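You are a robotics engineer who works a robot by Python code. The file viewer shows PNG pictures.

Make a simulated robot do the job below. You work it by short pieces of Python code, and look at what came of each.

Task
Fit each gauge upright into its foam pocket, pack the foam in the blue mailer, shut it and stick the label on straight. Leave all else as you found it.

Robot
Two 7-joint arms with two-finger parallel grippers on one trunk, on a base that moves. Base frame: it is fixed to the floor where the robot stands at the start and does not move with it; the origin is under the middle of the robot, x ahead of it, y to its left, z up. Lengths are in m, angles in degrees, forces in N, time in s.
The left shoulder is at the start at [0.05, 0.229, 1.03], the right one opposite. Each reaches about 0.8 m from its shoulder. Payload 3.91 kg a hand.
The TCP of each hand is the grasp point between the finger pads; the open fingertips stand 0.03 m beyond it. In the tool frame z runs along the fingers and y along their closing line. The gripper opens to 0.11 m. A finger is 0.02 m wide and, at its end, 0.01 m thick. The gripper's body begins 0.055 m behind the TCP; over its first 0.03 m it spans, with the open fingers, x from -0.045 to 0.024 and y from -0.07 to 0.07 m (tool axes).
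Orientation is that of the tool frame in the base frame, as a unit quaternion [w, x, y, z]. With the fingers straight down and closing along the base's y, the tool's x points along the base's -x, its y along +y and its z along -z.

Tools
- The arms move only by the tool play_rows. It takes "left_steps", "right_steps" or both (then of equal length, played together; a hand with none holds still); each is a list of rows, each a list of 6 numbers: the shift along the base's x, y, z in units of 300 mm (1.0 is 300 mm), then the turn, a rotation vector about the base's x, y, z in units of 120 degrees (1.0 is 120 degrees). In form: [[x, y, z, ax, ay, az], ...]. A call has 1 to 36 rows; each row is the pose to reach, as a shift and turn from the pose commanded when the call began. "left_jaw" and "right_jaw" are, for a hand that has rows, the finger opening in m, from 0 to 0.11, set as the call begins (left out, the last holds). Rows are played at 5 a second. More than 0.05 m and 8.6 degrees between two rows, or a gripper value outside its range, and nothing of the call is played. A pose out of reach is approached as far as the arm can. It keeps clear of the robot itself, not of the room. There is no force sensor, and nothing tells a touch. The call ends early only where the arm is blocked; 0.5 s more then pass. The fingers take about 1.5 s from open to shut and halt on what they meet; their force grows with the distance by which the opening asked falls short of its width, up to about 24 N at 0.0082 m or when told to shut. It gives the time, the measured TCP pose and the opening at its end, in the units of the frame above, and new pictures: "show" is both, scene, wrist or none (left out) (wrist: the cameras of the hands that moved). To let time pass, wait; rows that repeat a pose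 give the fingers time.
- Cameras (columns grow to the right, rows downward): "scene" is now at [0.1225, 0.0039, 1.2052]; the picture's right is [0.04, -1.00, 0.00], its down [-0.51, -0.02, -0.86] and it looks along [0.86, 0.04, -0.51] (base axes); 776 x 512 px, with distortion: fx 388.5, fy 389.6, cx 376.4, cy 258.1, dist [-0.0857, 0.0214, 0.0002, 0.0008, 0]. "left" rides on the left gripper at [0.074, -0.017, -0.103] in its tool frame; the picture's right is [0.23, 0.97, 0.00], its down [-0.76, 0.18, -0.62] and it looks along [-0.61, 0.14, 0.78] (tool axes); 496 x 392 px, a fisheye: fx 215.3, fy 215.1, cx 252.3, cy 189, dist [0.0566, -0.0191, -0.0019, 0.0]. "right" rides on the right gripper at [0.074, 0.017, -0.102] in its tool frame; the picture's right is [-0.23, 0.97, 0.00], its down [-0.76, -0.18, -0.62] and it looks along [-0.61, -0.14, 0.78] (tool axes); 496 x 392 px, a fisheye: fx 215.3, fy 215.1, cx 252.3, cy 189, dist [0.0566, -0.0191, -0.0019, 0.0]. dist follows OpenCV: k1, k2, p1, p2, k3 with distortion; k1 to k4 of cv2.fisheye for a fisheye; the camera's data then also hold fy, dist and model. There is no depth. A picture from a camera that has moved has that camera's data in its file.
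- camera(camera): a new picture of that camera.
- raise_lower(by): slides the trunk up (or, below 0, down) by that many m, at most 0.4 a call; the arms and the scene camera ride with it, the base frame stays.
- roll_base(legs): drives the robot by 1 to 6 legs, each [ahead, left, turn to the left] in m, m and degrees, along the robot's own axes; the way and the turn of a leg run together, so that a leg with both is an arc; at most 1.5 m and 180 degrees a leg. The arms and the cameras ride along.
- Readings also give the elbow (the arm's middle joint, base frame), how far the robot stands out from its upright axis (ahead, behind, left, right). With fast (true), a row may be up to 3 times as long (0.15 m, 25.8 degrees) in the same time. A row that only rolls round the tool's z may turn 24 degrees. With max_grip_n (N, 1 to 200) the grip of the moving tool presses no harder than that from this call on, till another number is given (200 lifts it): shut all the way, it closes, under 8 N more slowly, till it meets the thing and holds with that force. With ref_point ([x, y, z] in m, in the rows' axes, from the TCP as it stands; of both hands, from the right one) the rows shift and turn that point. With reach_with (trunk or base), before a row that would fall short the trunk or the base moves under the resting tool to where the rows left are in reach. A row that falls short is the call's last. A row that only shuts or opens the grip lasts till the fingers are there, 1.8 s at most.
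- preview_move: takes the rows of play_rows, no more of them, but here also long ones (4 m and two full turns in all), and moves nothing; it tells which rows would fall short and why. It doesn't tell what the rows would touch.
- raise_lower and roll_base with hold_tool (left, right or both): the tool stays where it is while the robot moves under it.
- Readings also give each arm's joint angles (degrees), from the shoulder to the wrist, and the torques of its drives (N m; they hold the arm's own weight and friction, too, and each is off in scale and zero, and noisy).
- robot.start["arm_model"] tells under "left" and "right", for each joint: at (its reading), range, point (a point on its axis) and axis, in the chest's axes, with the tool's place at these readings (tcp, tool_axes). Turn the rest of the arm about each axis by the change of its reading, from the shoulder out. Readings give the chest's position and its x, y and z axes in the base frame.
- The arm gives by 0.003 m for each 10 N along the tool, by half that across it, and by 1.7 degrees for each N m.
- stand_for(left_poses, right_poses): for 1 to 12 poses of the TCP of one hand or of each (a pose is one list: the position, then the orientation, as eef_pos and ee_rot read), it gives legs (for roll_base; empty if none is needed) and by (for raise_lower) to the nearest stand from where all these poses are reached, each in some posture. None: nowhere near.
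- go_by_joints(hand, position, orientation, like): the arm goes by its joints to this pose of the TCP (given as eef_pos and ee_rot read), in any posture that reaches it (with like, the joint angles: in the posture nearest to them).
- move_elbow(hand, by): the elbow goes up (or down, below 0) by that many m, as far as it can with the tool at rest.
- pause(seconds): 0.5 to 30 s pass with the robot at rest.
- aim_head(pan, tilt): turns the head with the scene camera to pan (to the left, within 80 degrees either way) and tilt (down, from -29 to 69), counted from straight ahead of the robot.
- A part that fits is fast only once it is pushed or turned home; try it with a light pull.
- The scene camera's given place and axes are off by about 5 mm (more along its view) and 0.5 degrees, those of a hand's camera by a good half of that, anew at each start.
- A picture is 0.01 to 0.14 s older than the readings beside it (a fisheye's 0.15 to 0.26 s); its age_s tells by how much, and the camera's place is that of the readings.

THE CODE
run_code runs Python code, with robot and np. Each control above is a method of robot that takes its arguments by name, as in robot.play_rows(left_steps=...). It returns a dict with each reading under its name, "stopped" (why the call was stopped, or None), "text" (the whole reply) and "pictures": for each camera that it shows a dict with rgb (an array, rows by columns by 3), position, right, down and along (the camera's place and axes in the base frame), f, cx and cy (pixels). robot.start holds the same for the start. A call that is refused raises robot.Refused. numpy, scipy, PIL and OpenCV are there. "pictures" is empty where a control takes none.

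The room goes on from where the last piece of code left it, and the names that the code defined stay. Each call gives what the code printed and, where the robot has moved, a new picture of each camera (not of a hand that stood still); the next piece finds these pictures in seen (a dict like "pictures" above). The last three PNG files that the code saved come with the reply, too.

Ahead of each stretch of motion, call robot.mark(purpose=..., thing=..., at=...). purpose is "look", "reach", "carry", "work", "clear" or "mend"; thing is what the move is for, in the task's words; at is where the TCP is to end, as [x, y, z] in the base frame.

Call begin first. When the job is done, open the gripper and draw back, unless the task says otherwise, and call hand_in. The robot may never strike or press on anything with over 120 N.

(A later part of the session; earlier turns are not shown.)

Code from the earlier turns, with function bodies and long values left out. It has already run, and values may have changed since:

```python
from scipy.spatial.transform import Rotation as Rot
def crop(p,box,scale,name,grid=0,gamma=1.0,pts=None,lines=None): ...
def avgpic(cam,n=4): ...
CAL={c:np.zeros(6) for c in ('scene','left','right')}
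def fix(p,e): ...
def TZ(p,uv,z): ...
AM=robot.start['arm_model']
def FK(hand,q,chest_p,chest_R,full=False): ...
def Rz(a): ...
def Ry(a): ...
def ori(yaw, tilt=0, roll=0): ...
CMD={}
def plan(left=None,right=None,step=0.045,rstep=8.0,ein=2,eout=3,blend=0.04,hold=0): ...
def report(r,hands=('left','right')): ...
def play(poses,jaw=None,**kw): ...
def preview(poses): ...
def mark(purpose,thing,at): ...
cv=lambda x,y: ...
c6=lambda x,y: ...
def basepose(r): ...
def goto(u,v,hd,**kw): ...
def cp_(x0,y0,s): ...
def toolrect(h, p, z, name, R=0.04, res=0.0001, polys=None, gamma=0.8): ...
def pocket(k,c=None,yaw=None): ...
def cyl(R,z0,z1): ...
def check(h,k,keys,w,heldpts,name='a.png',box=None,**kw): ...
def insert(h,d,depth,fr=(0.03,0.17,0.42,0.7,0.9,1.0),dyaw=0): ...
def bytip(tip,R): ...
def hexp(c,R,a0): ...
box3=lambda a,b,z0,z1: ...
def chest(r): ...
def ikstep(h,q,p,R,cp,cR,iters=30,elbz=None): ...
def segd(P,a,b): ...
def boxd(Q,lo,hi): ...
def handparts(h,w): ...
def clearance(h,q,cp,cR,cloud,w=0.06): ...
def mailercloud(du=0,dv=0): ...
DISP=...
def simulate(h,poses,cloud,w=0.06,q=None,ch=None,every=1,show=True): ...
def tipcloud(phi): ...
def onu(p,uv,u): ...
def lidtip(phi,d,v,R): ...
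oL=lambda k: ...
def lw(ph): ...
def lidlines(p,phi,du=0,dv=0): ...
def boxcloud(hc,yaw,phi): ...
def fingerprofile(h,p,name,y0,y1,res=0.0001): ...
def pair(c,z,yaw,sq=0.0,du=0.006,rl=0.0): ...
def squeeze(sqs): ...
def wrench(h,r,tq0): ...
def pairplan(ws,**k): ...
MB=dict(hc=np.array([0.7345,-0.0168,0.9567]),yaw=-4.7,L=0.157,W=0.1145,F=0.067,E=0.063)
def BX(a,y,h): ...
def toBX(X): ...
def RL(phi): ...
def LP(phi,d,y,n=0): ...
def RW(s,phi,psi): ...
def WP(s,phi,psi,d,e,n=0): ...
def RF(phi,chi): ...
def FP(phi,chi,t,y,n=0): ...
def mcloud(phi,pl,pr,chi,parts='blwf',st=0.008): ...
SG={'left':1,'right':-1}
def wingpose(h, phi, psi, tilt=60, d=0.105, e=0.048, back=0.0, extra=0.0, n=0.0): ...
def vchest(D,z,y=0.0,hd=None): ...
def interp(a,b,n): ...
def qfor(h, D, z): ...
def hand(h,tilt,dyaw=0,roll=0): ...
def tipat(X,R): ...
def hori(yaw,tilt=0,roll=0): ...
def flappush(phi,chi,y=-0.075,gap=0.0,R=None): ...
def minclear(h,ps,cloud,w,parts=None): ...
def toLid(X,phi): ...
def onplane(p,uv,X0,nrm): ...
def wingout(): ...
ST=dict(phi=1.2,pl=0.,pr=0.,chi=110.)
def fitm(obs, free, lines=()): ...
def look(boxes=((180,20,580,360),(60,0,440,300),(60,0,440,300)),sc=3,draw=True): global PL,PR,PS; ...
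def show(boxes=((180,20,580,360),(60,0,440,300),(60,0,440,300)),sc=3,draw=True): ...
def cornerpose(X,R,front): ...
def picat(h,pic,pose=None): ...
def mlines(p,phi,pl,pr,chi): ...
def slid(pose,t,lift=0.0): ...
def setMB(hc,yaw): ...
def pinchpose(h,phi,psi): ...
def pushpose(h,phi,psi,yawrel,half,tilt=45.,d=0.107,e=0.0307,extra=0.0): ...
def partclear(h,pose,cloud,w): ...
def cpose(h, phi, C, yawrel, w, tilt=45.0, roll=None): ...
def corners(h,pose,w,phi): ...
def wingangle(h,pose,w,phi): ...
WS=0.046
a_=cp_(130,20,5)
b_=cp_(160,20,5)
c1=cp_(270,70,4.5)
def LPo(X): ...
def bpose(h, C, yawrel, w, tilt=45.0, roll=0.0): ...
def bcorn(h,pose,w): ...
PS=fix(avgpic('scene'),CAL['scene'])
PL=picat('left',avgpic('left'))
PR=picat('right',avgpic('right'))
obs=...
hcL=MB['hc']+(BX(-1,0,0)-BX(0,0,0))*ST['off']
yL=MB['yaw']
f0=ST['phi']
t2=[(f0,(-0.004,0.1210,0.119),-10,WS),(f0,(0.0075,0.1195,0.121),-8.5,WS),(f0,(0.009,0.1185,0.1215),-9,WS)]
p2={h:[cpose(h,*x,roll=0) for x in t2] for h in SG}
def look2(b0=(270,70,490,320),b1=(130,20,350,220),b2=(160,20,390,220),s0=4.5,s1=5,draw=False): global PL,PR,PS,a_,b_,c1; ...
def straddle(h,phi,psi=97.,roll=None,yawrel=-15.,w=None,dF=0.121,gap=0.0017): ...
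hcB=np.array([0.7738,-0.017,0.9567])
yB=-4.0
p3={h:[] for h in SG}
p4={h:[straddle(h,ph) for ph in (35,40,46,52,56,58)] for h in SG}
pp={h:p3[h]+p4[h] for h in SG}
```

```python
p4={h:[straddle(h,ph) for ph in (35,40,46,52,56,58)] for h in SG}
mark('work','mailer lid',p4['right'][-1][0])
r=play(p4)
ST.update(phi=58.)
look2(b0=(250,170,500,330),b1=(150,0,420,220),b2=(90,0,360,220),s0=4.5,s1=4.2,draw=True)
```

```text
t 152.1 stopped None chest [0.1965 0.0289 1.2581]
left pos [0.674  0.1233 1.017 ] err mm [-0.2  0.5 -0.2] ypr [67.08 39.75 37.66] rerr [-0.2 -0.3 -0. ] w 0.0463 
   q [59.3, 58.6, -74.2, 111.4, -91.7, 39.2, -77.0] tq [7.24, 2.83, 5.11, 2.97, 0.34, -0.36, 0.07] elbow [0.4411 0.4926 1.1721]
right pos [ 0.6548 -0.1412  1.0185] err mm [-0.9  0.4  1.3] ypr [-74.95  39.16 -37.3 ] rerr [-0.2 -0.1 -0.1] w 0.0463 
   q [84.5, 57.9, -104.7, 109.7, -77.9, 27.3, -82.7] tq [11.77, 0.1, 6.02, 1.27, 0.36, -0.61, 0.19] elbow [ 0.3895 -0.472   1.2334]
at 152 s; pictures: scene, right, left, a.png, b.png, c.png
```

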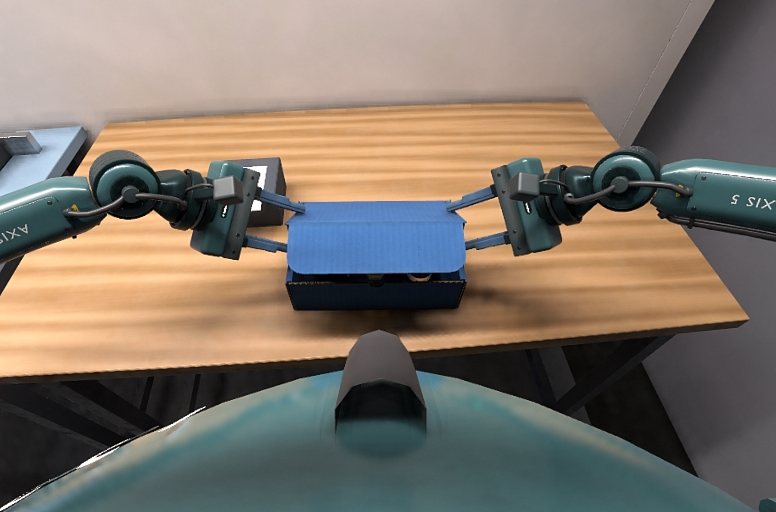

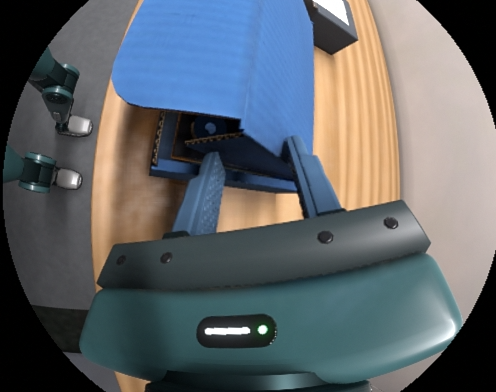

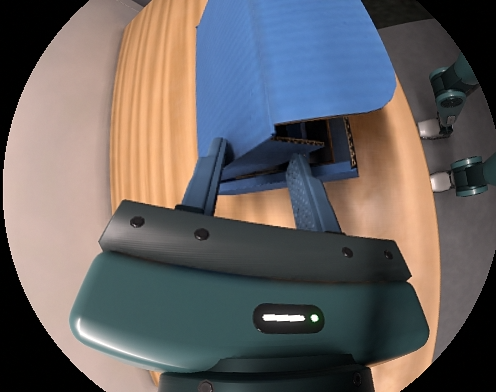

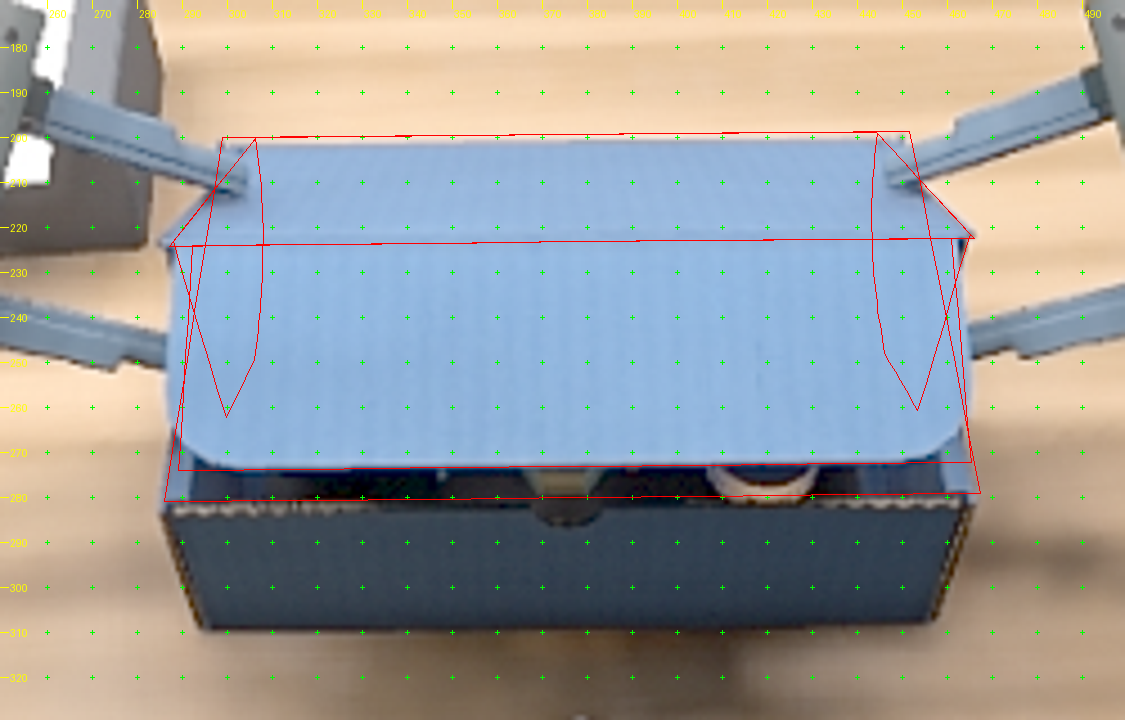

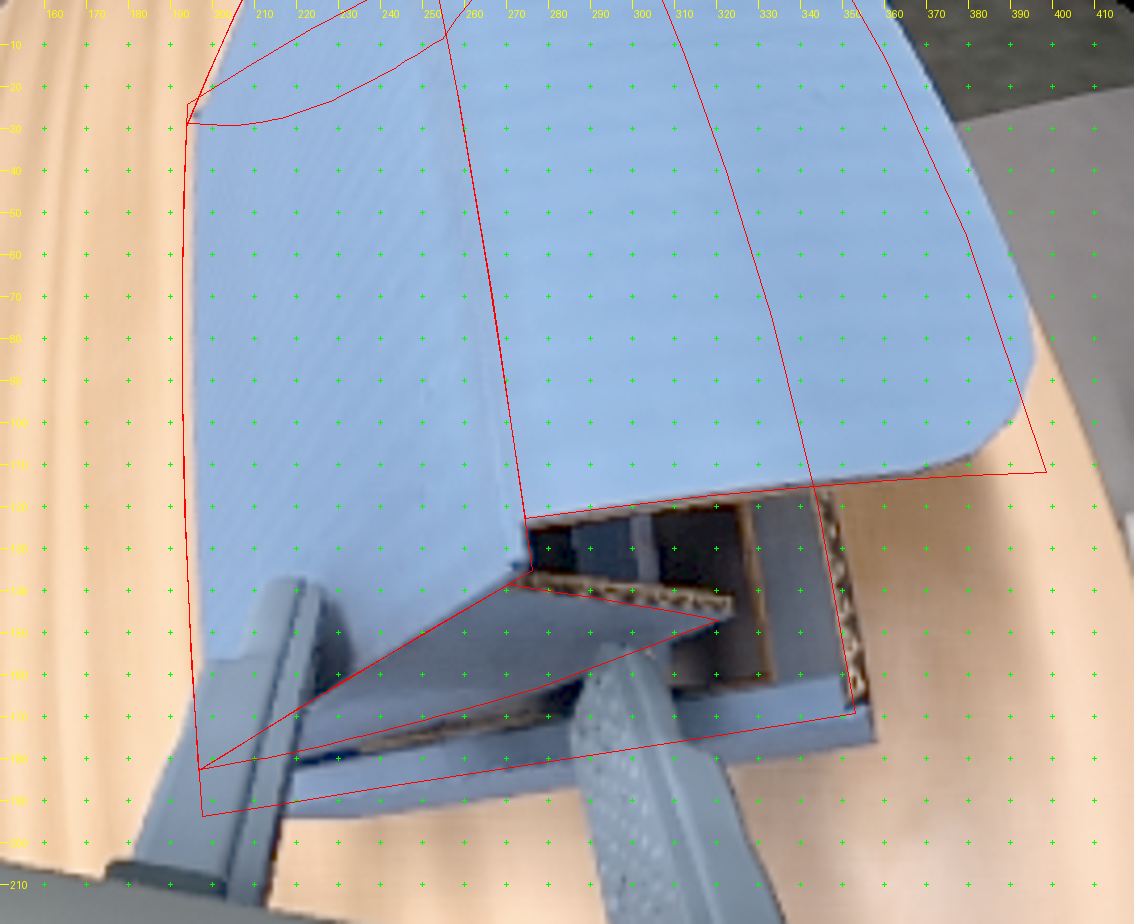

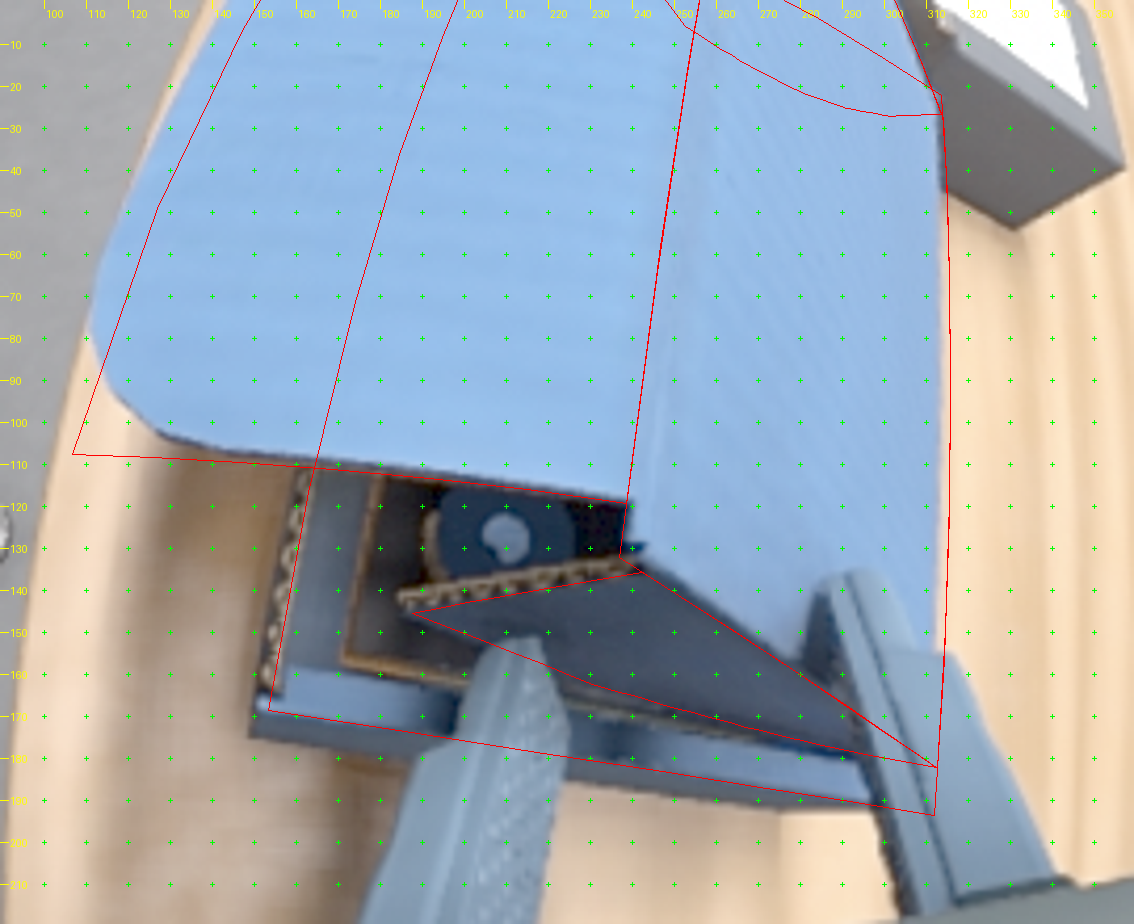

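```python
setMB([0.7724,-0.017,0.9567],-4.0)
def fpose(h,F,yawrel,roll,w=None,tilt=45.):
    w=WS if w is None else w; s_=SG[h]; R=RL(roll)@ori(s_*(90+yawrel),tilt)
    return (BX(F[0],s_*F[1],F[2])-R@np.array([0.01,s_*w/2,0.03]),R)
for h in SG: print(h,np.round(bcorn(h,CMD[h],WS),4).tolist())
RP=hand('right',45,-5)
def presspose(phi,d=0.136,y=-0.080,gap=0.0,R=None):
    R=RP if R is None else R     # front finger's outer lower tip corner on the lid's top
    return (LP(phi,d,y,0.0015+gap)-R@np.array([-0.01,-(WS/2+0.007),0.03]),R)
wr=[fpose('right',(0.084,0.124,0.047),-13,30)+(0.012,),fpose('right',(0.098,0.125,0.090),-8,11)+(0.018,),(presspose(58,y=-0.098,gap=0.008)[0],RP,0.012),presspose(58,gap=0.0003)]
pr_=plan(right=wr,step=0.025,ein=2,eout=2)['right']
def shoe(a,hh,yaw=50.,lean=0.,y=0.016):
    # rear finger's rear edge: its lower end at (a,y,hh); lean>0 tips the hand's top toward the robot
    R=RL(lean)@ori(yaw,0)
    return (BX(a,y,hh)-R@np.array([-0.0095,-(WS/2+0.0098),0.03]),R)
Ls=shoe(0.204,0.054)
wl=[fpose('left',(0.086,0.126,0.052),-18,31)+(0.015,),(BX(0.165,0.135,0.128),Rot.from_matrix([CMD['left'][1],Ls[1],Ls[1]]).mean().as_matrix(),0.04),(Ls[0]+BX(0.008,0.02,0.04)-BX(0,0,0),Ls[1],0.025),Ls]
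pl_=plan(left=wl,step=0.035,ein=2,eout=2)['left']
clM=mcloud(58,90,90,52)
print(len(pr_),minclear('right',pr_,clM,WS)); print(len(pl_),minclear('left',pl_,clM,WS))
def handcloud(h,pose,w):
    P=[]
    for k,(lo,hi) in handparts(h,w).items():
        g=np.stack(np.meshgrid(*[np.linspace(a,b,5) for a,b in zip(lo,hi)]),-1).reshape(-1,3); P.append(g)
    th=np.linspace(0,2*np.pi,16); P+=[np.c_[0.047*np.cos(th),0.047*np.sin(th),np.full(16,z)] for z in np.linspace(-0.24,-0.11,7)]
    return np.concatenate(P)@pose[1].T+pose[0]
from scipy.spatial import cKDTree
def handgap(a,b,wa,wb): return round(float(cKDTree(handcloud('left',a,wa)).query(handcloud('right',b,wb))[0].min()),3)
k0=len(pr_)-3
poses={'right':pr_+[pr_[-1]]*(k0+len(pl_)-len(pr_)),'left':[CMD['left']]*k0+pl_}
print([handgap(a,b,WS,WS) for a,b in zip(poses['left'],poses['right'])], handgap(shoe(0.152,0.005,lean=8),presspose(58),WS,WS),handgap(shoe(0.152,0.005,lean=8),presspose(73),WS,WS))
print(sorted(partclear('left',shoe(0.152,0.005,lean=8),mcloud(58,90,90,105),WS).items(),key=lambda k:k[1])[:5])
preview(poses); simulate('left',pl_+[shoe(0.152,0.005,lean=8)],clM,WS,every=3)
```

```text
left [[0.0813, 0.0973, 0.0637], [0.0873, 0.0994, 0.0588], [0.1219, 0.1113, 0.031], [0.1279, 0.1134, 0.0261]]
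right [[0.0813, 0.0971, 0.0637], [0.0873, 0.0992, 0.0588], [0.1219, 0.1111, 0.031], [0.1279, 0.1132, 0.0261]]
8 [('t-', 0.002), ('t-', 0.007), ('t-', 0.01), ('t-', 0.013), ('t-', 0.015), ('t-', 0.008), ('t-', 0.006), ('t-', 0.004)]
11 [('t+', 0.004), ('t+', 0.012), ('t+', 0.014), ('t+', 0.018), ('t-', 0.016), ('t-', 0.019), ('t-', 0.026), ('t-', 0.031), ('t-', 0.033), ('t-', 0.012), ('t-', 0.007)]
[0.197, 0.207, 0.214, 0.216, 0.212, 0.196, 0.178, 0.166, 0.166, 0.163, 0.159, 0.146, 0.133, 0.12, 0.102, 0.094] 0.05 0.052
[('t-', 0.0008), ('f-', 0.0013), ('body', 0.0102), ('rail', 0.0175), ('t+', 0.0322)]
16 rows; every row is in reach
0 [0.688 0.126 1.024] e0.000 q [ 62  56 -73 107 -86  44 -81] elb [0.45 0.49 1.17] {'t+': 0.004, 't-': 0.014, 'f+': 0.017}
3 [0.662 0.131 1.063] e0.000 q [ 75  53 -77 110 -89  67 -69] elb [0.48 0.47 1.21] {'t+': 0.018, 't-': 0.023, 'f+': 0.029}
6 [0.585 0.099 1.083] e0.000 q [ 85  42 -82 121 -92  86 -49] elb [0.52 0.42 1.24] {'t-': 0.026, 't+': 0.035, 'f-': 0.046}
9 [0.538 0.036 1.055] e0.000 q [ 85  24 -88 118 -94  92 -35] elb [0.56 0.34 1.24] {'t-': 0.012, 'f-': 0.03, 't+': 0.054}
11 [0.588 0.026 0.987] e0.000 q [  81   22  -96  110 -109   84  -39] elb [0.56 0.33 1.21] {'f-': -0.004, 't-': 0.004, 'rail': 0.005}
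at 152 s; pictures: scene
```

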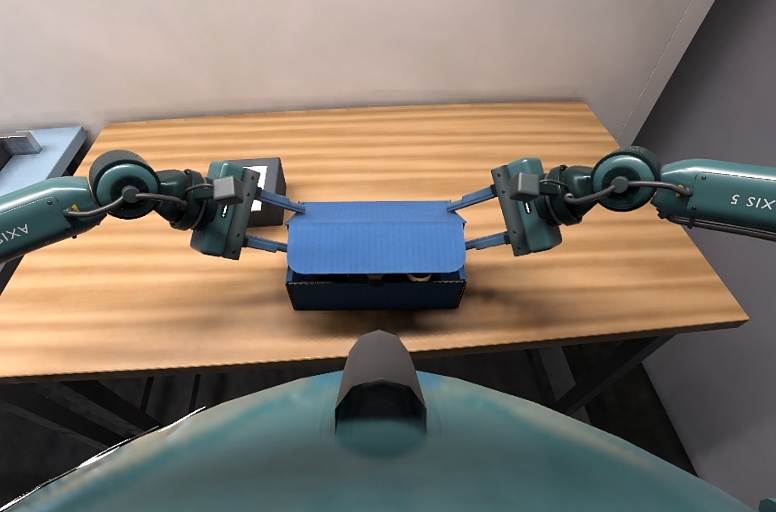

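```python
wr=[fpose('right',(0.120,0.1245,0.048),-13,30)+(0.012,),fpose('right',(0.111,0.126,0.094),-8,11)+(0.018,),(presspose(58,y=-0.098,gap=0.008)[0],RP,0.012),presspose(58,gap=0.0003)]
pr_=plan(right=wr,step=0.025,ein=2,eout=2)['right']
wl=[fpose('left',(0.128,0.128,0.052),-18,31)+(0.015,),(BX(0.175,0.135,0.128),Rot.from_matrix([CMD['left'][1],Ls[1],Ls[1]]).mean().as_matrix(),0.04),(Ls[0]+BX(0.008,0.02,0.04)-BX(0,0,0),Ls[1],0.025),Ls]
pl_=plan(left=wl,step=0.035,ein=2,eout=2)['left']
cR_=minclear('right',pr_,clM,WS); cL=minclear('left',pl_,clM,WS); print(cR_); print(cL)
k0=len(pr_)-2
poses={'right':pr_+[pr_[-1]]*(k0+len(pl_)-len(pr_)),'left':[CMD['left']]*k0+pl_}
if min(x[1] for x in cR_+cL)>=0.001:
    mark('reach','tuck flap',Ls[0])
    r=play(poses)
    ST.update(pl=90.,pr=90.)
    look2(b0=(250,170,500,330),b1=(100,0,400,230),b2=(90,0,390,230),s0=4.5,s1=3.8,draw=True)
```

```text
[('t-', 0.004), ('t-', 0.011), ('t-', 0.011), ('t-', 0.012), ('t-', 0.006), ('t-', 0.006), ('t-', 0.004)]
[('t+', 0.005), ('t-', 0.014), ('t-', 0.011), ('t-', 0.009), ('t-', 0.016), ('t-', 0.027), ('t-', 0.031), ('t-', 0.033), ('t-', 0.013), ('t-', 0.007)]
t 155.6 stopped None chest [0.1976 0.0288 1.2539]
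right pos [ 0.6831 -0.1018  1.0598] err mm [0.1 0.6 1.2] ypr [-89.23  45.1   -0.2 ] rerr [ 0.1 -0.2 -0.2] w 0.0458 
   q [89.9, 42.8, -100.8, 89.4, -48.7, 53.8, -66.6] tq [13.45, -0.07, 5.6, -0.87, 0.31, -0.05, 0.0] elbow [ 0.4511 -0.4216  1.2509]
left pos [0.5392 0.0292 1.0392] err mm [-0.7  0.  -1.5] ypr [45.98 -0.1   0.05] rerr [ 0.  -0.1 -0. ] w 0.0456 
   q [83.3, 22.3, -88.4, 116.7, -96.0, 92.0, -35.1] tq [9.28, 0.78, 6.28, 1.31, -0.08, -0.18, -0.02] elbow [0.5649 0.3292 1.2195]
at 156 s; pictures: scene, right, left, a.png, b.png, c.png
```

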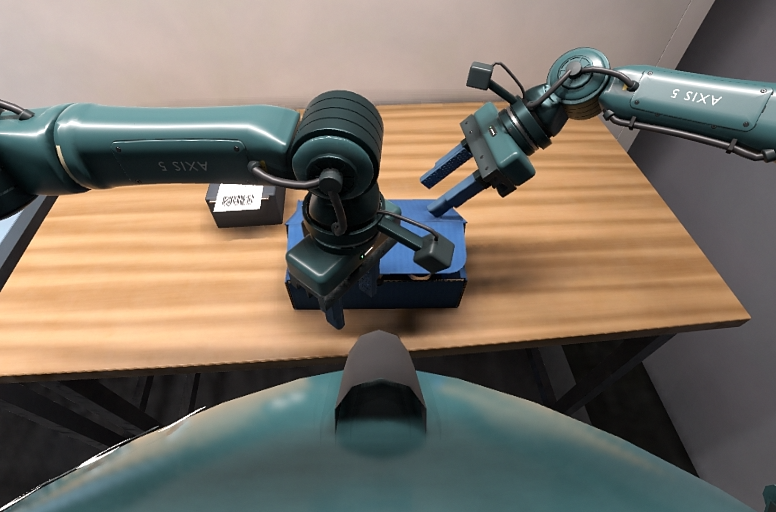

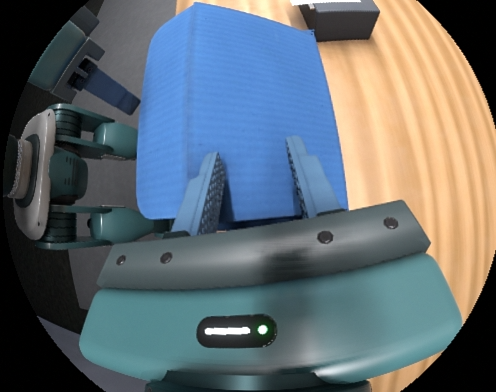

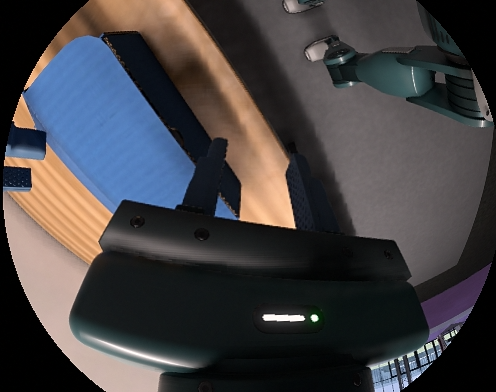

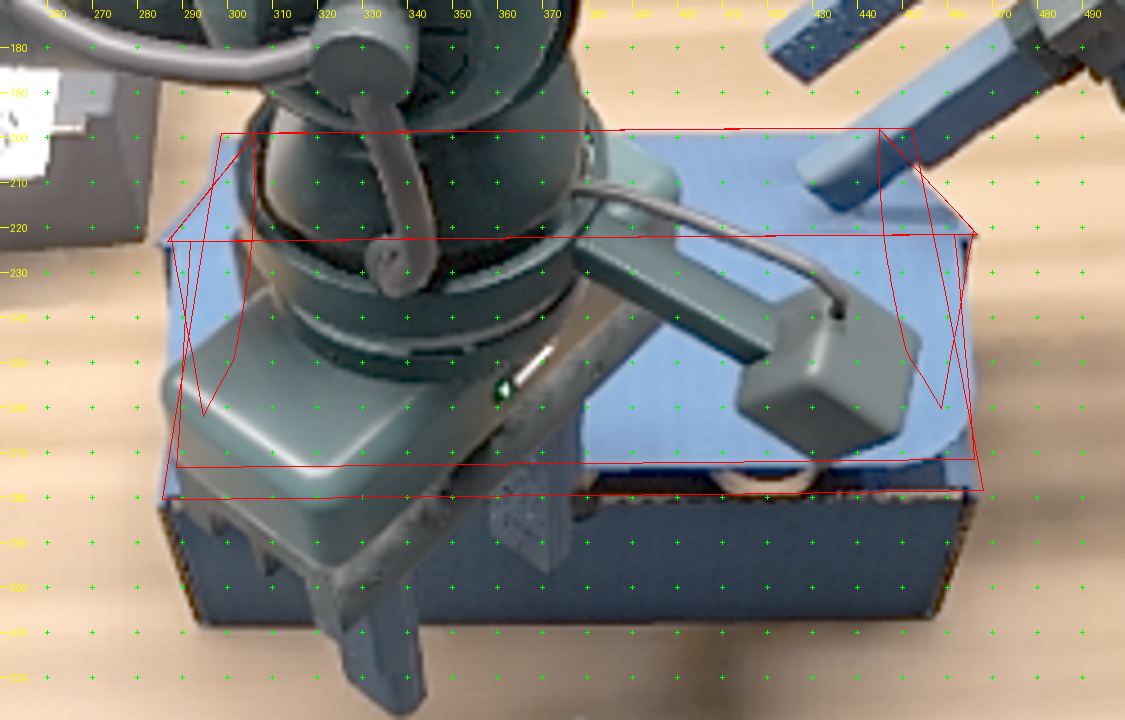

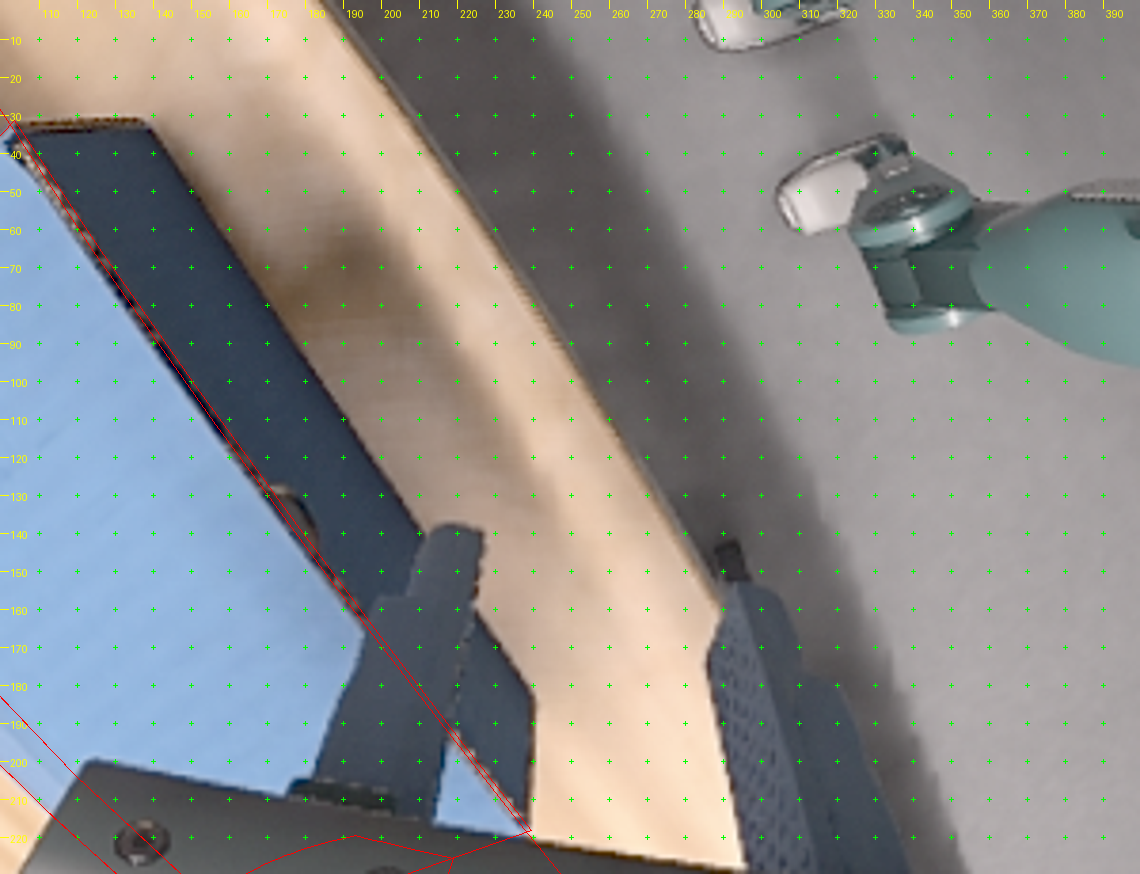

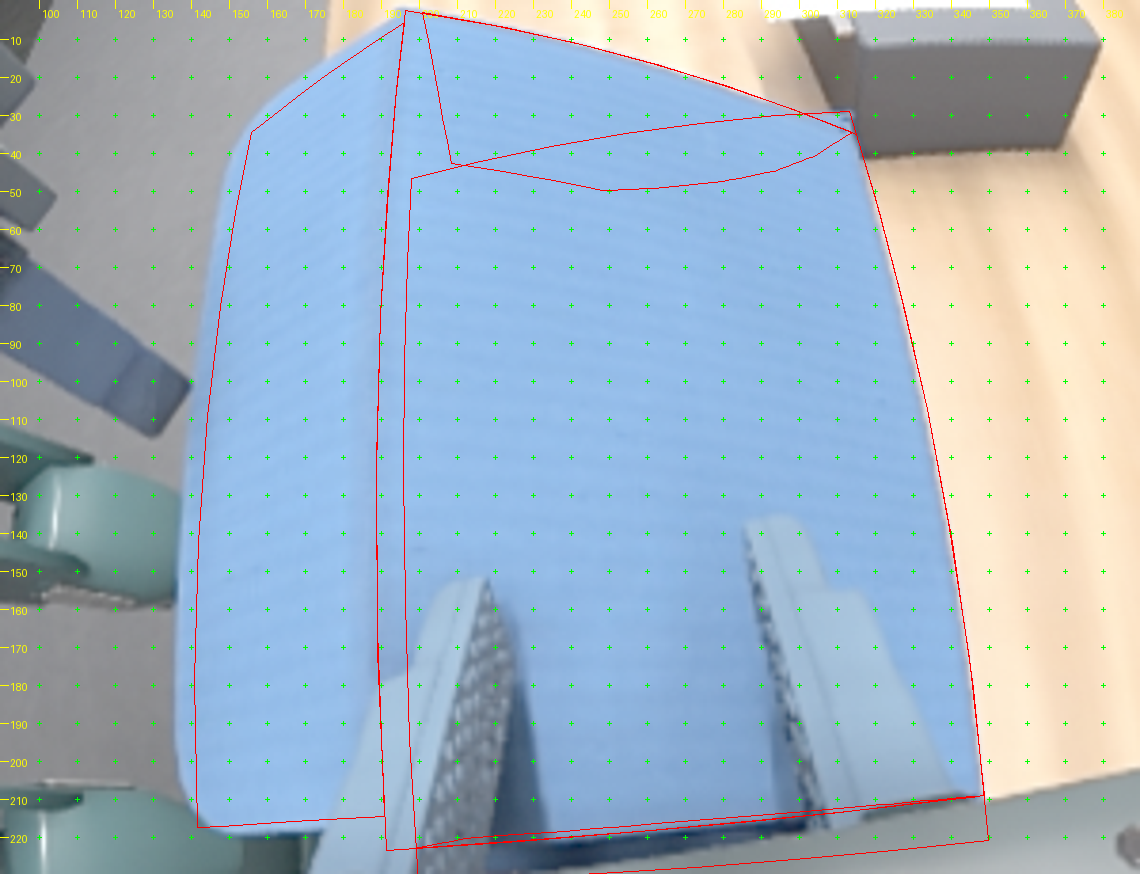

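```python
ST.update(ta=0.197,th=0.06,wa=0.163)
E1=lambda:BX(ST['ta'],.1,ST['th']); E2=lambda:BX(ST['ta'],-.1,ST['th'])
ln=[(PR,b_(*xy),E1,E2) for xy in [(222,180),(190,385),(177,600),(175,720)]]+[(PL,a_(*xy),E1,E2) for xy in [(100,283),(222,445),(340,597),(475,768)]]
fitm([],['ta','th'],ln)
ln=[(PS,c1(*xy),lambda:BX(ST['ta']+0.002,.1,ST['th']),lambda:BX(ST['ta']+0.002,-.1,ST['th'])) for xy in [(620,469),(720,468),(860,465)]]
keep=ST['ta']; fitm([],['th'],ln)
ln=[(PL,a_(*xy),lambda:BX(ST['wa'],.127,-0.076),lambda:BX(ST['wa'],-.127,-0.076)) for xy in [(152,125),(280,320),(415,520),(520,675)]]
fitm([],['wa'],ln)
print(toBX(FP(58,52,.066,0,0.0015)))
for t_ in (.066,.068,.07): print(t_,toBX(FP(58,53,t_,0,0.0015)))
```

```text
{'ta': 0.1973, 'th': 0.0665} res [ 0.7  0.4 -0.5 -0.4 -1.5 -0.1  0.8  1.2]
{'th': 0.0637} res [ 0.1  0.1 -0.2]
{'wa': 0.1606} res [ 0.2 -0.1 -0.  -0.1]
[0.1957 0.     0.062 ]
0.066 [0.1953 0.     0.0609]
0.068 [ 0.1972 -0.      0.0602]
0.07 [0.199  0.     0.0595]
at 156 s; pictures: none, as the robot has not moved
```

```python
seq=[shoe(a,hh,lean=l) for a,hh,l in [(0.1985,0.0525,0),(0.1925,0.044,0),(0.185,0.033,1),(0.176,0.023,2.5),(0.1665,0.015,4.5),(0.157,0.0098,6.5),(0.1505,0.0076,8),(0.1475,0.007,8)]]
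tq0={h:np.array(r[h+'_joint torques']) for h in SG}
mark('work','tuck flap',seq[-1][0])
r=play({'left':seq}); report(r,['right'])
for h in SG: print(h,'force',np.round(wrench(h,r,tq0[h]),1))
ST.update(chi=106.)
look2(b0=(250,170,500,330),b1=(100,0,400,230),b2=(90,0,390,230),s0=4.5,s1=3.8,draw=True)
```

```text
t 157.7 stopped None chest [0.1973 0.0287 1.2539]
left pos [0.59   0.0254 0.9874] err mm [-2.3 -0.  -1.7] ypr [45.46 -4.83  6.21] rerr [-0.3  0.2 -0.3] w 0.0454 
   q [79.8, 22.1, -94.2, 110.0, -109.5, 85.5, -40.3] tq [11.49, 1.04, 6.54, 0.18, -0.86, 0.22, 0.03] elbow [0.5641 0.3259 1.2017]
t 157.7 stopped None chest [0.1973 0.0287 1.2539]
right pos [ 0.683  -0.1019  1.0596] err mm [0.  0.5 1. ] ypr [-89.17  45.11  -0.05] rerr [ 0.1 -0.  -0.2] w 0.0454 
   q [89.8, 42.8, -100.8, 89.3, -48.6, 53.8, -66.6] tq [14.24, 0.11, 5.46, -0.22, 0.14, 0.02, 0.1] elbow [ 0.4511 -0.4216  1.2509]
left force [3.5 1.5 2. ]
right force [-0.2 -0.7  0.1]
at 158 s; pictures: scene, left, a.png, b.png, c.png
```

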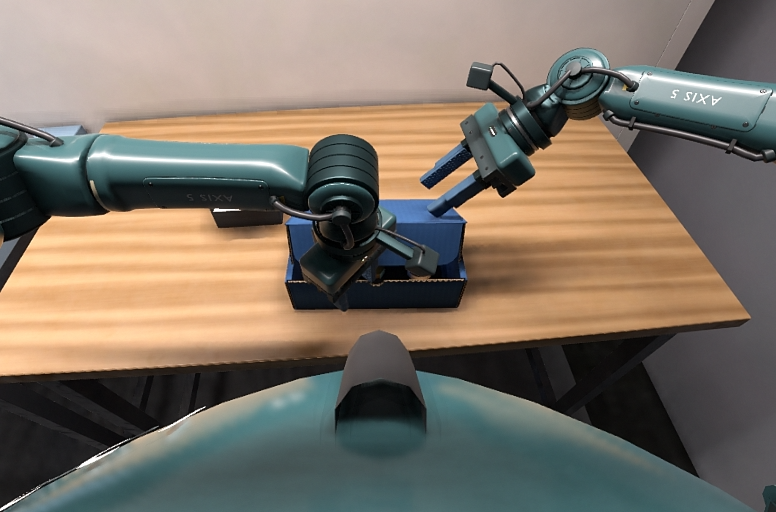

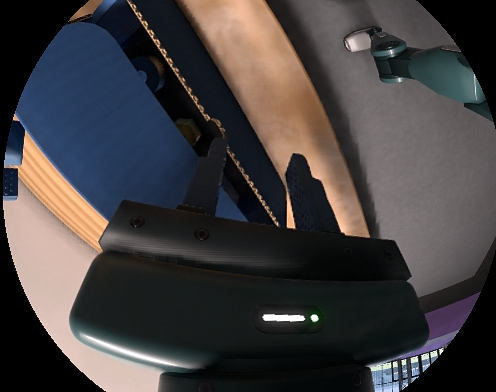

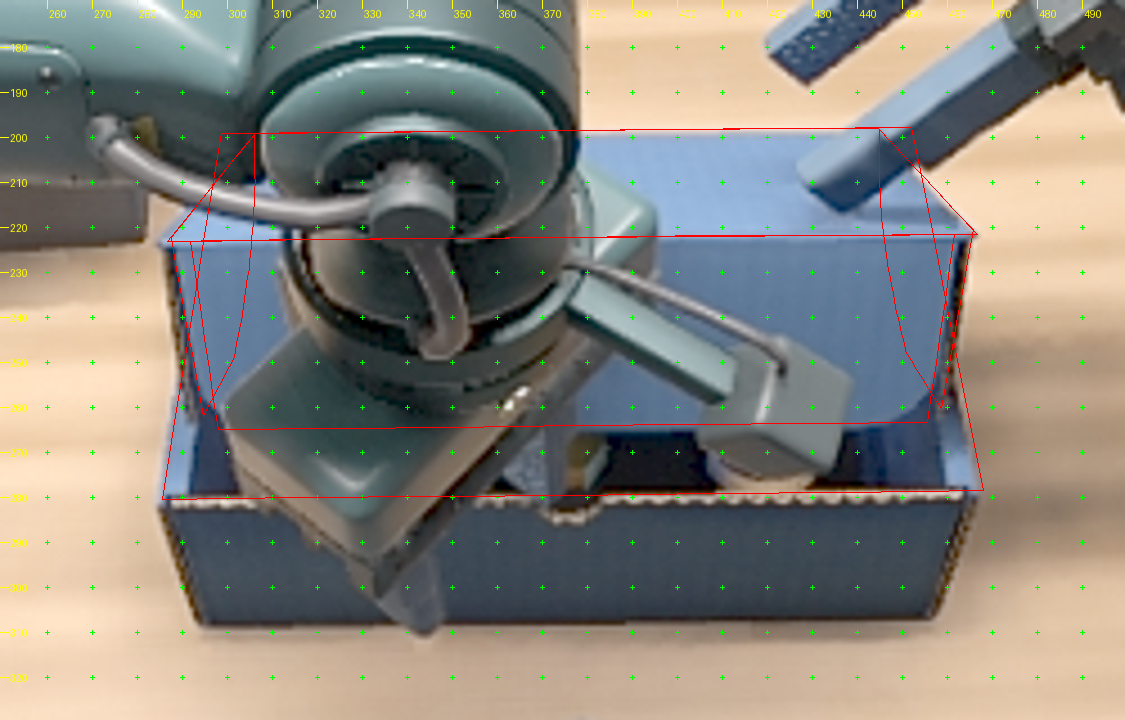

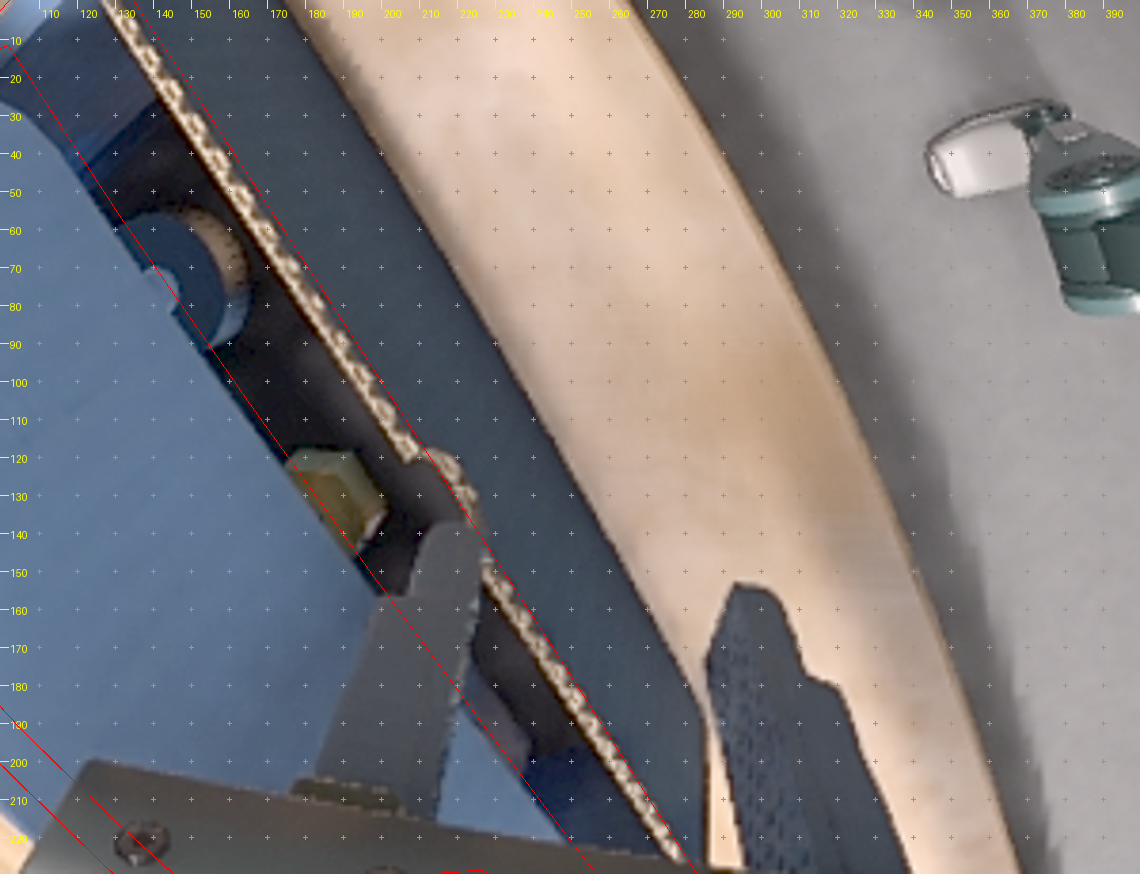

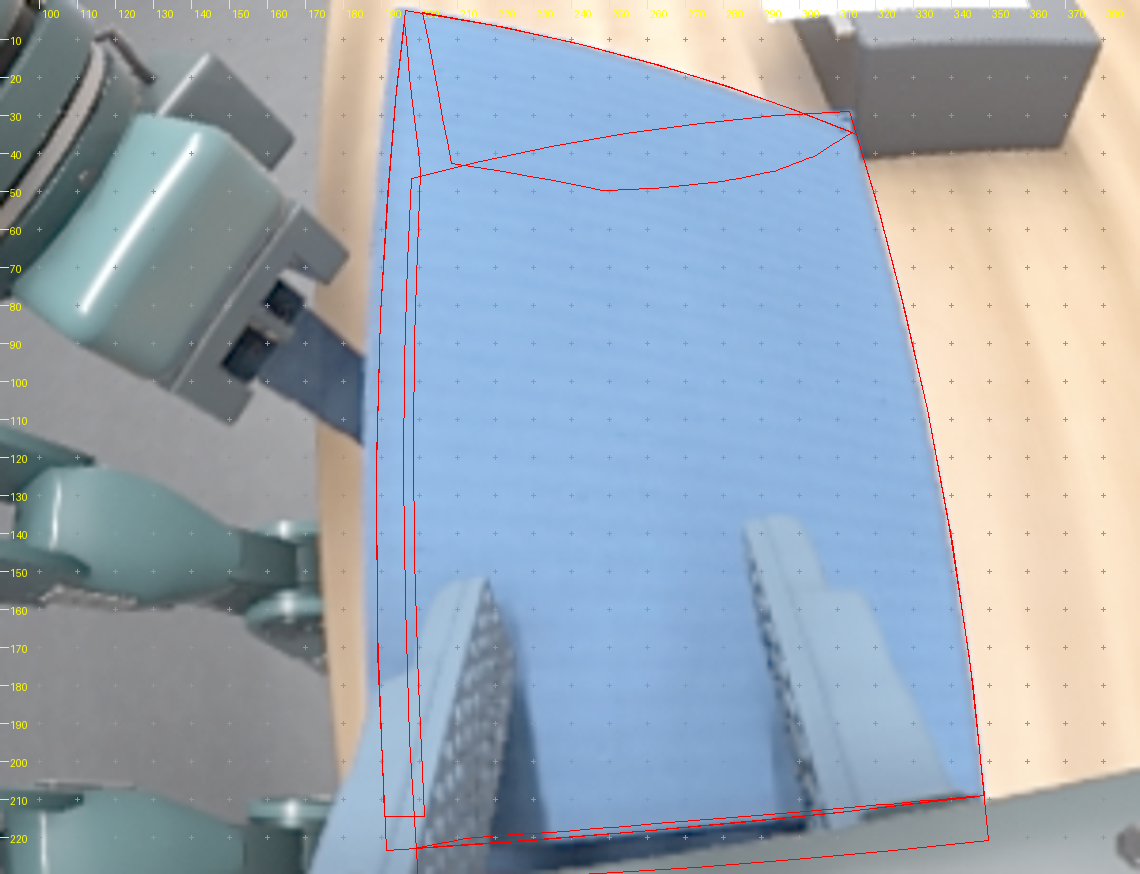

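```python
def labR(head,pitch,side=1,yaw=0.):
    # fingers point along `head` (deg, table frame), closing line upright, camera on the right (side=1) or left; then pitched down about the label's cross axis
    z=np.array([np.cos(np.radians(head)),np.sin(np.radians(head)),0]); x=side*np.array([z[1],-z[0],0]); y=np.cross(z,x)
    return Rz(yaw)@Ry(pitch)@np.c_[x,y,z]
ch=chest(r); qn=np.array(r['left_joint angles'])
clAll=np.r_[mcloud(90,90,90,90),DISP]
def sols(h,pose,ch,n=60,seed=0):
    rng=np.random.default_rng(seed); lo,hi=np.array(AM[h]['range']).T; out=[]
    for i in range(n):
        q,e=ikstep(h,lo+(hi-lo)*rng.random(7),*pose,*ch,iters=60)
        if e<1e-3: out.append(q)
    return out
for head in (-20,-35):
    R=labR(head,7); pin=tipat([0.781,0.228,0.954],R)
    Rp_=labR(head,7,yaw=-4); pla=tipat(BX(0.125,0.016,0.013),Rp_)
    for nm,ps in (('pin',pin),('place',pla)):
        S=sols('left',ps,ch,30); print(head,nm,len(S))
        S=[(FK('left',q,*ch,True)[2][3],q) for q in S]; S.sort(key=lambda k:k[0][2])
        for el,q in S[::2]: print('   ',np.round(q).astype(int),np.round(el,2))
```

```text
-20 pin 16
    [ -3  12   4 101  59 -23  46] [0.28 0.32 0.95]
    [   9  -21   36  101 -125   55 -166] [0.32 0.15 0.97]
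    [  10  -23   38  101 -126   56 -167] [0.32 0.14 0.97]
    [  -1   31  -14  101 -164    9  -73] [0.29 0.41 0.99]
    [  1  36 -19 101 164   9 -37] [0.3  0.43 1.  ]
    [  4  41 -26 101 -40 -12 172] [0.32 0.45 1.02]
    [  37   59  -76  101  -61  -35 -142] [0.4  0.5  1.12]
    [  77   55 -128  101  -55  -54 -125] [0.47 0.48 1.2 ]
-20 place 13
    [-13   6 -33 117 142  23 -53] [0.21 0.28 0.95]
    [-19  -4 -25 117 164  18 -83] [0.18 0.23 0.96]
    [ -23  -15  -18  117 -164   18 -124] [0.16 0.17 0.97]
    [-26 -23 -14 117  33 -21  33] [0.15 0.14 0.99]
    [ -26  -23  -14  117 -147   21 -147] [0.15 0.14 0.99]
    [ 17  30 -68 117 -51 -52 172] [0.37 0.39 0.99]
    [  41   34  -94  117  -47  -69 -172] [0.45 0.39 1.05]
-35 pin 16
    [   8   -4   28   93 -109   60 -162] [0.33 0.24 0.95]
    [  3  12  12  93  84 -43  22] [0.3  0.32 0.95]
    [ 17 -16  44  93  60 -74  11] [0.36 0.17 0.97]
    [  18  -17   46   93 -122   76 -170] [0.37 0.17 0.97]
    [  9  48 -29  93 164 -10 -25] [0.33 0.47 1.04]
    [  12   52  -36   93 -164  -10  -53] [0.34 0.48 1.06]
    [  13   52  -37   93 -162  -10  -55] [0.35 0.48 1.06]
    [  61   62 -106   93   88   35   80] [0.43 0.5  1.17]
-35 place 17
    [ -11   11  -26  117 -156   18 -104] [0.23 0.31 0.95]
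    [  -9   14  -28  117 -164   17  -94] [0.24 0.32 0.95]
    [-18 -10 -11 117  50 -33  32] [0.19 0.2  0.96]
    [ -2  25 -39 117 161  18 -50] [0.28 0.37 0.97]
    [ -20  -23   -3  117 -127   44 -161] [0.18 0.14 0.98]
    [ -20  -23   -3  117 -127   44 -161] [0.18 0.14 0.98]
    [-20 -23  -3 117  53 -44  19] [0.18 0.14 0.98]
    [ 14  37 -60 117 -46 -28 172] [0.35 0.42 1.01]
    [  30   42  -78  117  -52  -39 -172] [0.41 0.43 1.04]
at 158 s; pictures: none, as the robot has not moved
```

```python
for head in (-15,-30):
    R=labR(head,7,-1); pin=tipat([0.781,0.225,0.954],R); pre=(pin[0]-0.05*R[:,2]+[0,0,0.04],R)
    Rp_=labR(head,7,-1,yaw=-4); pla=tipat(BX(0.125,0.012,0.013),Rp_)
    for ez in (1.08,1.14):
        q1,e=ikstep('left',[45,55,-80,100,-60,-35,30],*pre,*ch,elbz=ez); print(head,ez,'pre',np.round(q1).astype(int),round(e,4),np.round(FK('left',q1,*ch,True)[2][3],2))
        q=q1
        for nm,a,b in (('pin',pre,pin),('up',pin,(pin[0]+[-0.04,0,0.04],R)),('over',(pin[0]+[-0.04,0,0.04],R),(pla[0]+[0,0,0.03],Rp_)),('place',(pla[0]+[0,0,0.03],Rp_),pla)):
            for ps in interp(a,b,6): q,e=ikstep('left',q,*ps,*ch)
            print('     ',nm,np.round(q).astype(int),round(e,4),np.round(FK('left',q,*ch,True)[2][3],2))
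```

```text
-15 1.08 pre [  4  58 -37 119 -43 -33   6] 0.0 [0.32 0.51 1.08]
      pin [ 10  47 -39 103 -49 -25   7] 0.0 [0.34 0.46 1.04]
      up [  7  55 -39 117 -42 -33   4] 0.0 [0.32 0.5  1.07]
      over [ 11  23 -60 120 -50 -56 -21] 0.0 [0.34 0.35 0.97]
      place [  9  23 -61 115 -55 -53 -15] 0.0 [0.33 0.35 0.97]
-15 1.14 pre [ 32  67 -71 119 -48 -45  24] 0.0 [0.37 0.52 1.14]
      pin [ 33  57 -71 103 -53 -40  28] 0.0 [0.39 0.49 1.1 ]
      up [ 33  64 -71 117 -47 -45  22] 0.0 [0.37 0.52 1.13]
      over [ 31  29 -81 120 -46 -70  -6] 0.0 [0.42 0.38 1.02]
      place [ 29  29 -82 115 -50 -68  -1] 0.0001 [0.42 0.37 1.01]
-30 1.08 pre [ -4  58 -21 110 -80  -4  44] 0.0 [0.29 0.51 1.08]
      pin [  2  36 -14  97 -81  11  29] 0.0 [0.31 0.43 1.  ]
      up [  -7   37   -7  111 -110   14   59] 0.0 [0.27 0.44 1.  ]
      over [ -17   -5  -19  122 -156   28   61] 0.0 [0.19 0.23 0.95]
      place [ -17   -2  -20  117 -153   21   60] 0.0 [0.19 0.24 0.95]
-30 1.14 pre [ 16  70 -49 110 -82 -19  56] 0.0 [0.33 0.53 1.14]
      pin [ 21  57 -52  97 -93 -16  63] 0.0 [0.36 0.5  1.09]
      up [ 17  65 -50 111 -72 -19  44] 0.0 [0.34 0.52 1.12]
      over [ 27  38 -73 122 -43 -46  -5] 0.0 [0.4  0.42 1.03]
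      place [ 24  37 -73 117 -50 -43   0] 0.0 [0.39 0.42 1.02]
at 158 s; pictures: none, as the robot has not moved
```

```python
HEAD=-12.; PIT=7.
RLab=labR(HEAD,PIT,-1); pin=tipat([0.781,0.222,0.954],RLab); pre=(pin[0]-0.045*RLab[:,2]+[0,0,0.035],RLab)
qpre,e=ikstep('left',[45,55,-80,100,-60,-35,30],*pre,*ch,elbz=1.14); print(np.round(qpre),e)
Wd=(BX(0.215,0.10,0.085),RL(22)@ori(52,8))
phis=[60,63,66,69,72.5,76.5,81,85,88,90,91]
def rp(phi,gap=0.0):
    R=RL(max(0,(phi-66)/25*5))@RP; return presspose(phi,gap=gap,R=R)
pr_=[rp(ph,-0.0008) for ph in phis]
pl_=[shoe(0.1475,0.007,lean=8),shoe(0.1478,0.007,lean=8),shoe(0.1488,0.007,lean=8),shoe(0.152,0.0075,lean=8),shoe(0.160,0.010,lean=9)]
sv=CMD['left']; CMD['left']=pl_[-1]; pl_+=plan(left=[shoe(0.180,0.025,lean=13,y=0.03)+(0.02,),Wd],ein=1,eout=3,step=0.03)['left']; CMD['left']=sv
n=max(len(pl_),len(pr_)); poses={'left':pl_+[pl_[-1]]*(n-len(pl_)),'right':pr_+[pr_[-1]]*(n-len(pr_))}
qw=simulate('left',poses['left'],clAll,WS,every=3)
print([handgap(a,b,WS,WS) for a,b in zip(poses['left'],poses['right'])])
tab_=np.array([(u,v,0.8805) for u in np.arange(0.535,0.9,0.02) for v in np.arange(-0.2,0.62,0.02)])
for t in np.linspace(0,1,9):
    q=qw+(qpre-qw)*t; P_,R_=FK('left',q,*ch); d,el=clearance('left',q,*ch,np.r_[clAll,tab_],WS); k=min(d,key=d.get); print(round(t,2),np.round(P_,3),np.round(R_[:,2],2),k,round(float(d[k]),3))
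preview(poses)
```

```text
[ 39.  65. -80. 118. -46. -51.  23.] 4.3911737233612415e-05
0 [0.592 0.025 0.989] e0.000 q [  80   22  -94  110 -109   86  -40] elb [0.56 0.33 1.2 ] {'t-': 0.005, 'f-': 0.027, 't+': 0.028}
3 [0.588 0.026 0.99 ] e0.000 q [  80   22  -94  111 -109   86  -39] elb [0.56 0.33 1.2 ] {'t-': 0.006, 'f-': 0.028, 't+': 0.032}
6 [0.561 0.059 1.015] e0.000 q [  82   30  -94  126 -114   87  -32] elb [0.55 0.37 1.22] {'t-': 0.041, 'f-': 0.063, 't+': 0.064}
9 [0.565 0.098 1.042] e0.000 q [  84   41  -91  133 -114   84  -36] elb [0.52 0.42 1.23] {'t-': 0.068, 't+': 0.075, 'f-': 0.09}
10 [0.565 0.098 1.042] e0.000 q [  84   41  -91  133 -114   84  -36] elb [0.52 0.42 1.23] {'t-': 0.068, 't+': 0.075, 'f-': 0.09}
[0.045, 0.045, 0.046, 0.05, 0.059, 0.087, 0.109, 0.125, 0.133, 0.137, 0.137]
0.0 [0.565 0.098 1.042] [ 0.28 -0.13 -0.95] t- 0.068
0.12 [0.534 0.062 1.026] [ 0.06 -0.39 -0.92] t- 0.064
0.25 [0.518 0.03  1.03 ] [-0.08 -0.63 -0.77] t- 0.077
0.38 [0.524 0.009 1.047] [-0.09 -0.83 -0.54] body 0.076
0.5 [0.554 0.006 1.065] [ 0.05 -0.95 -0.31] body 0.062
0.62 [0.6   0.027 1.072] [ 0.29 -0.95 -0.13] body 0.048
0.75 [0.651 0.074 1.062] [ 0.58 -0.81 -0.04] body 0.028
0.88 [0.692 0.146 1.035] [ 0.83 -0.56 -0.05] body 0.031
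1.0 [0.708 0.238 0.998] [ 0.97 -0.21 -0.12] t- 0.032
11 rows; every row is in reach
at 158 s; pictures: scene
```

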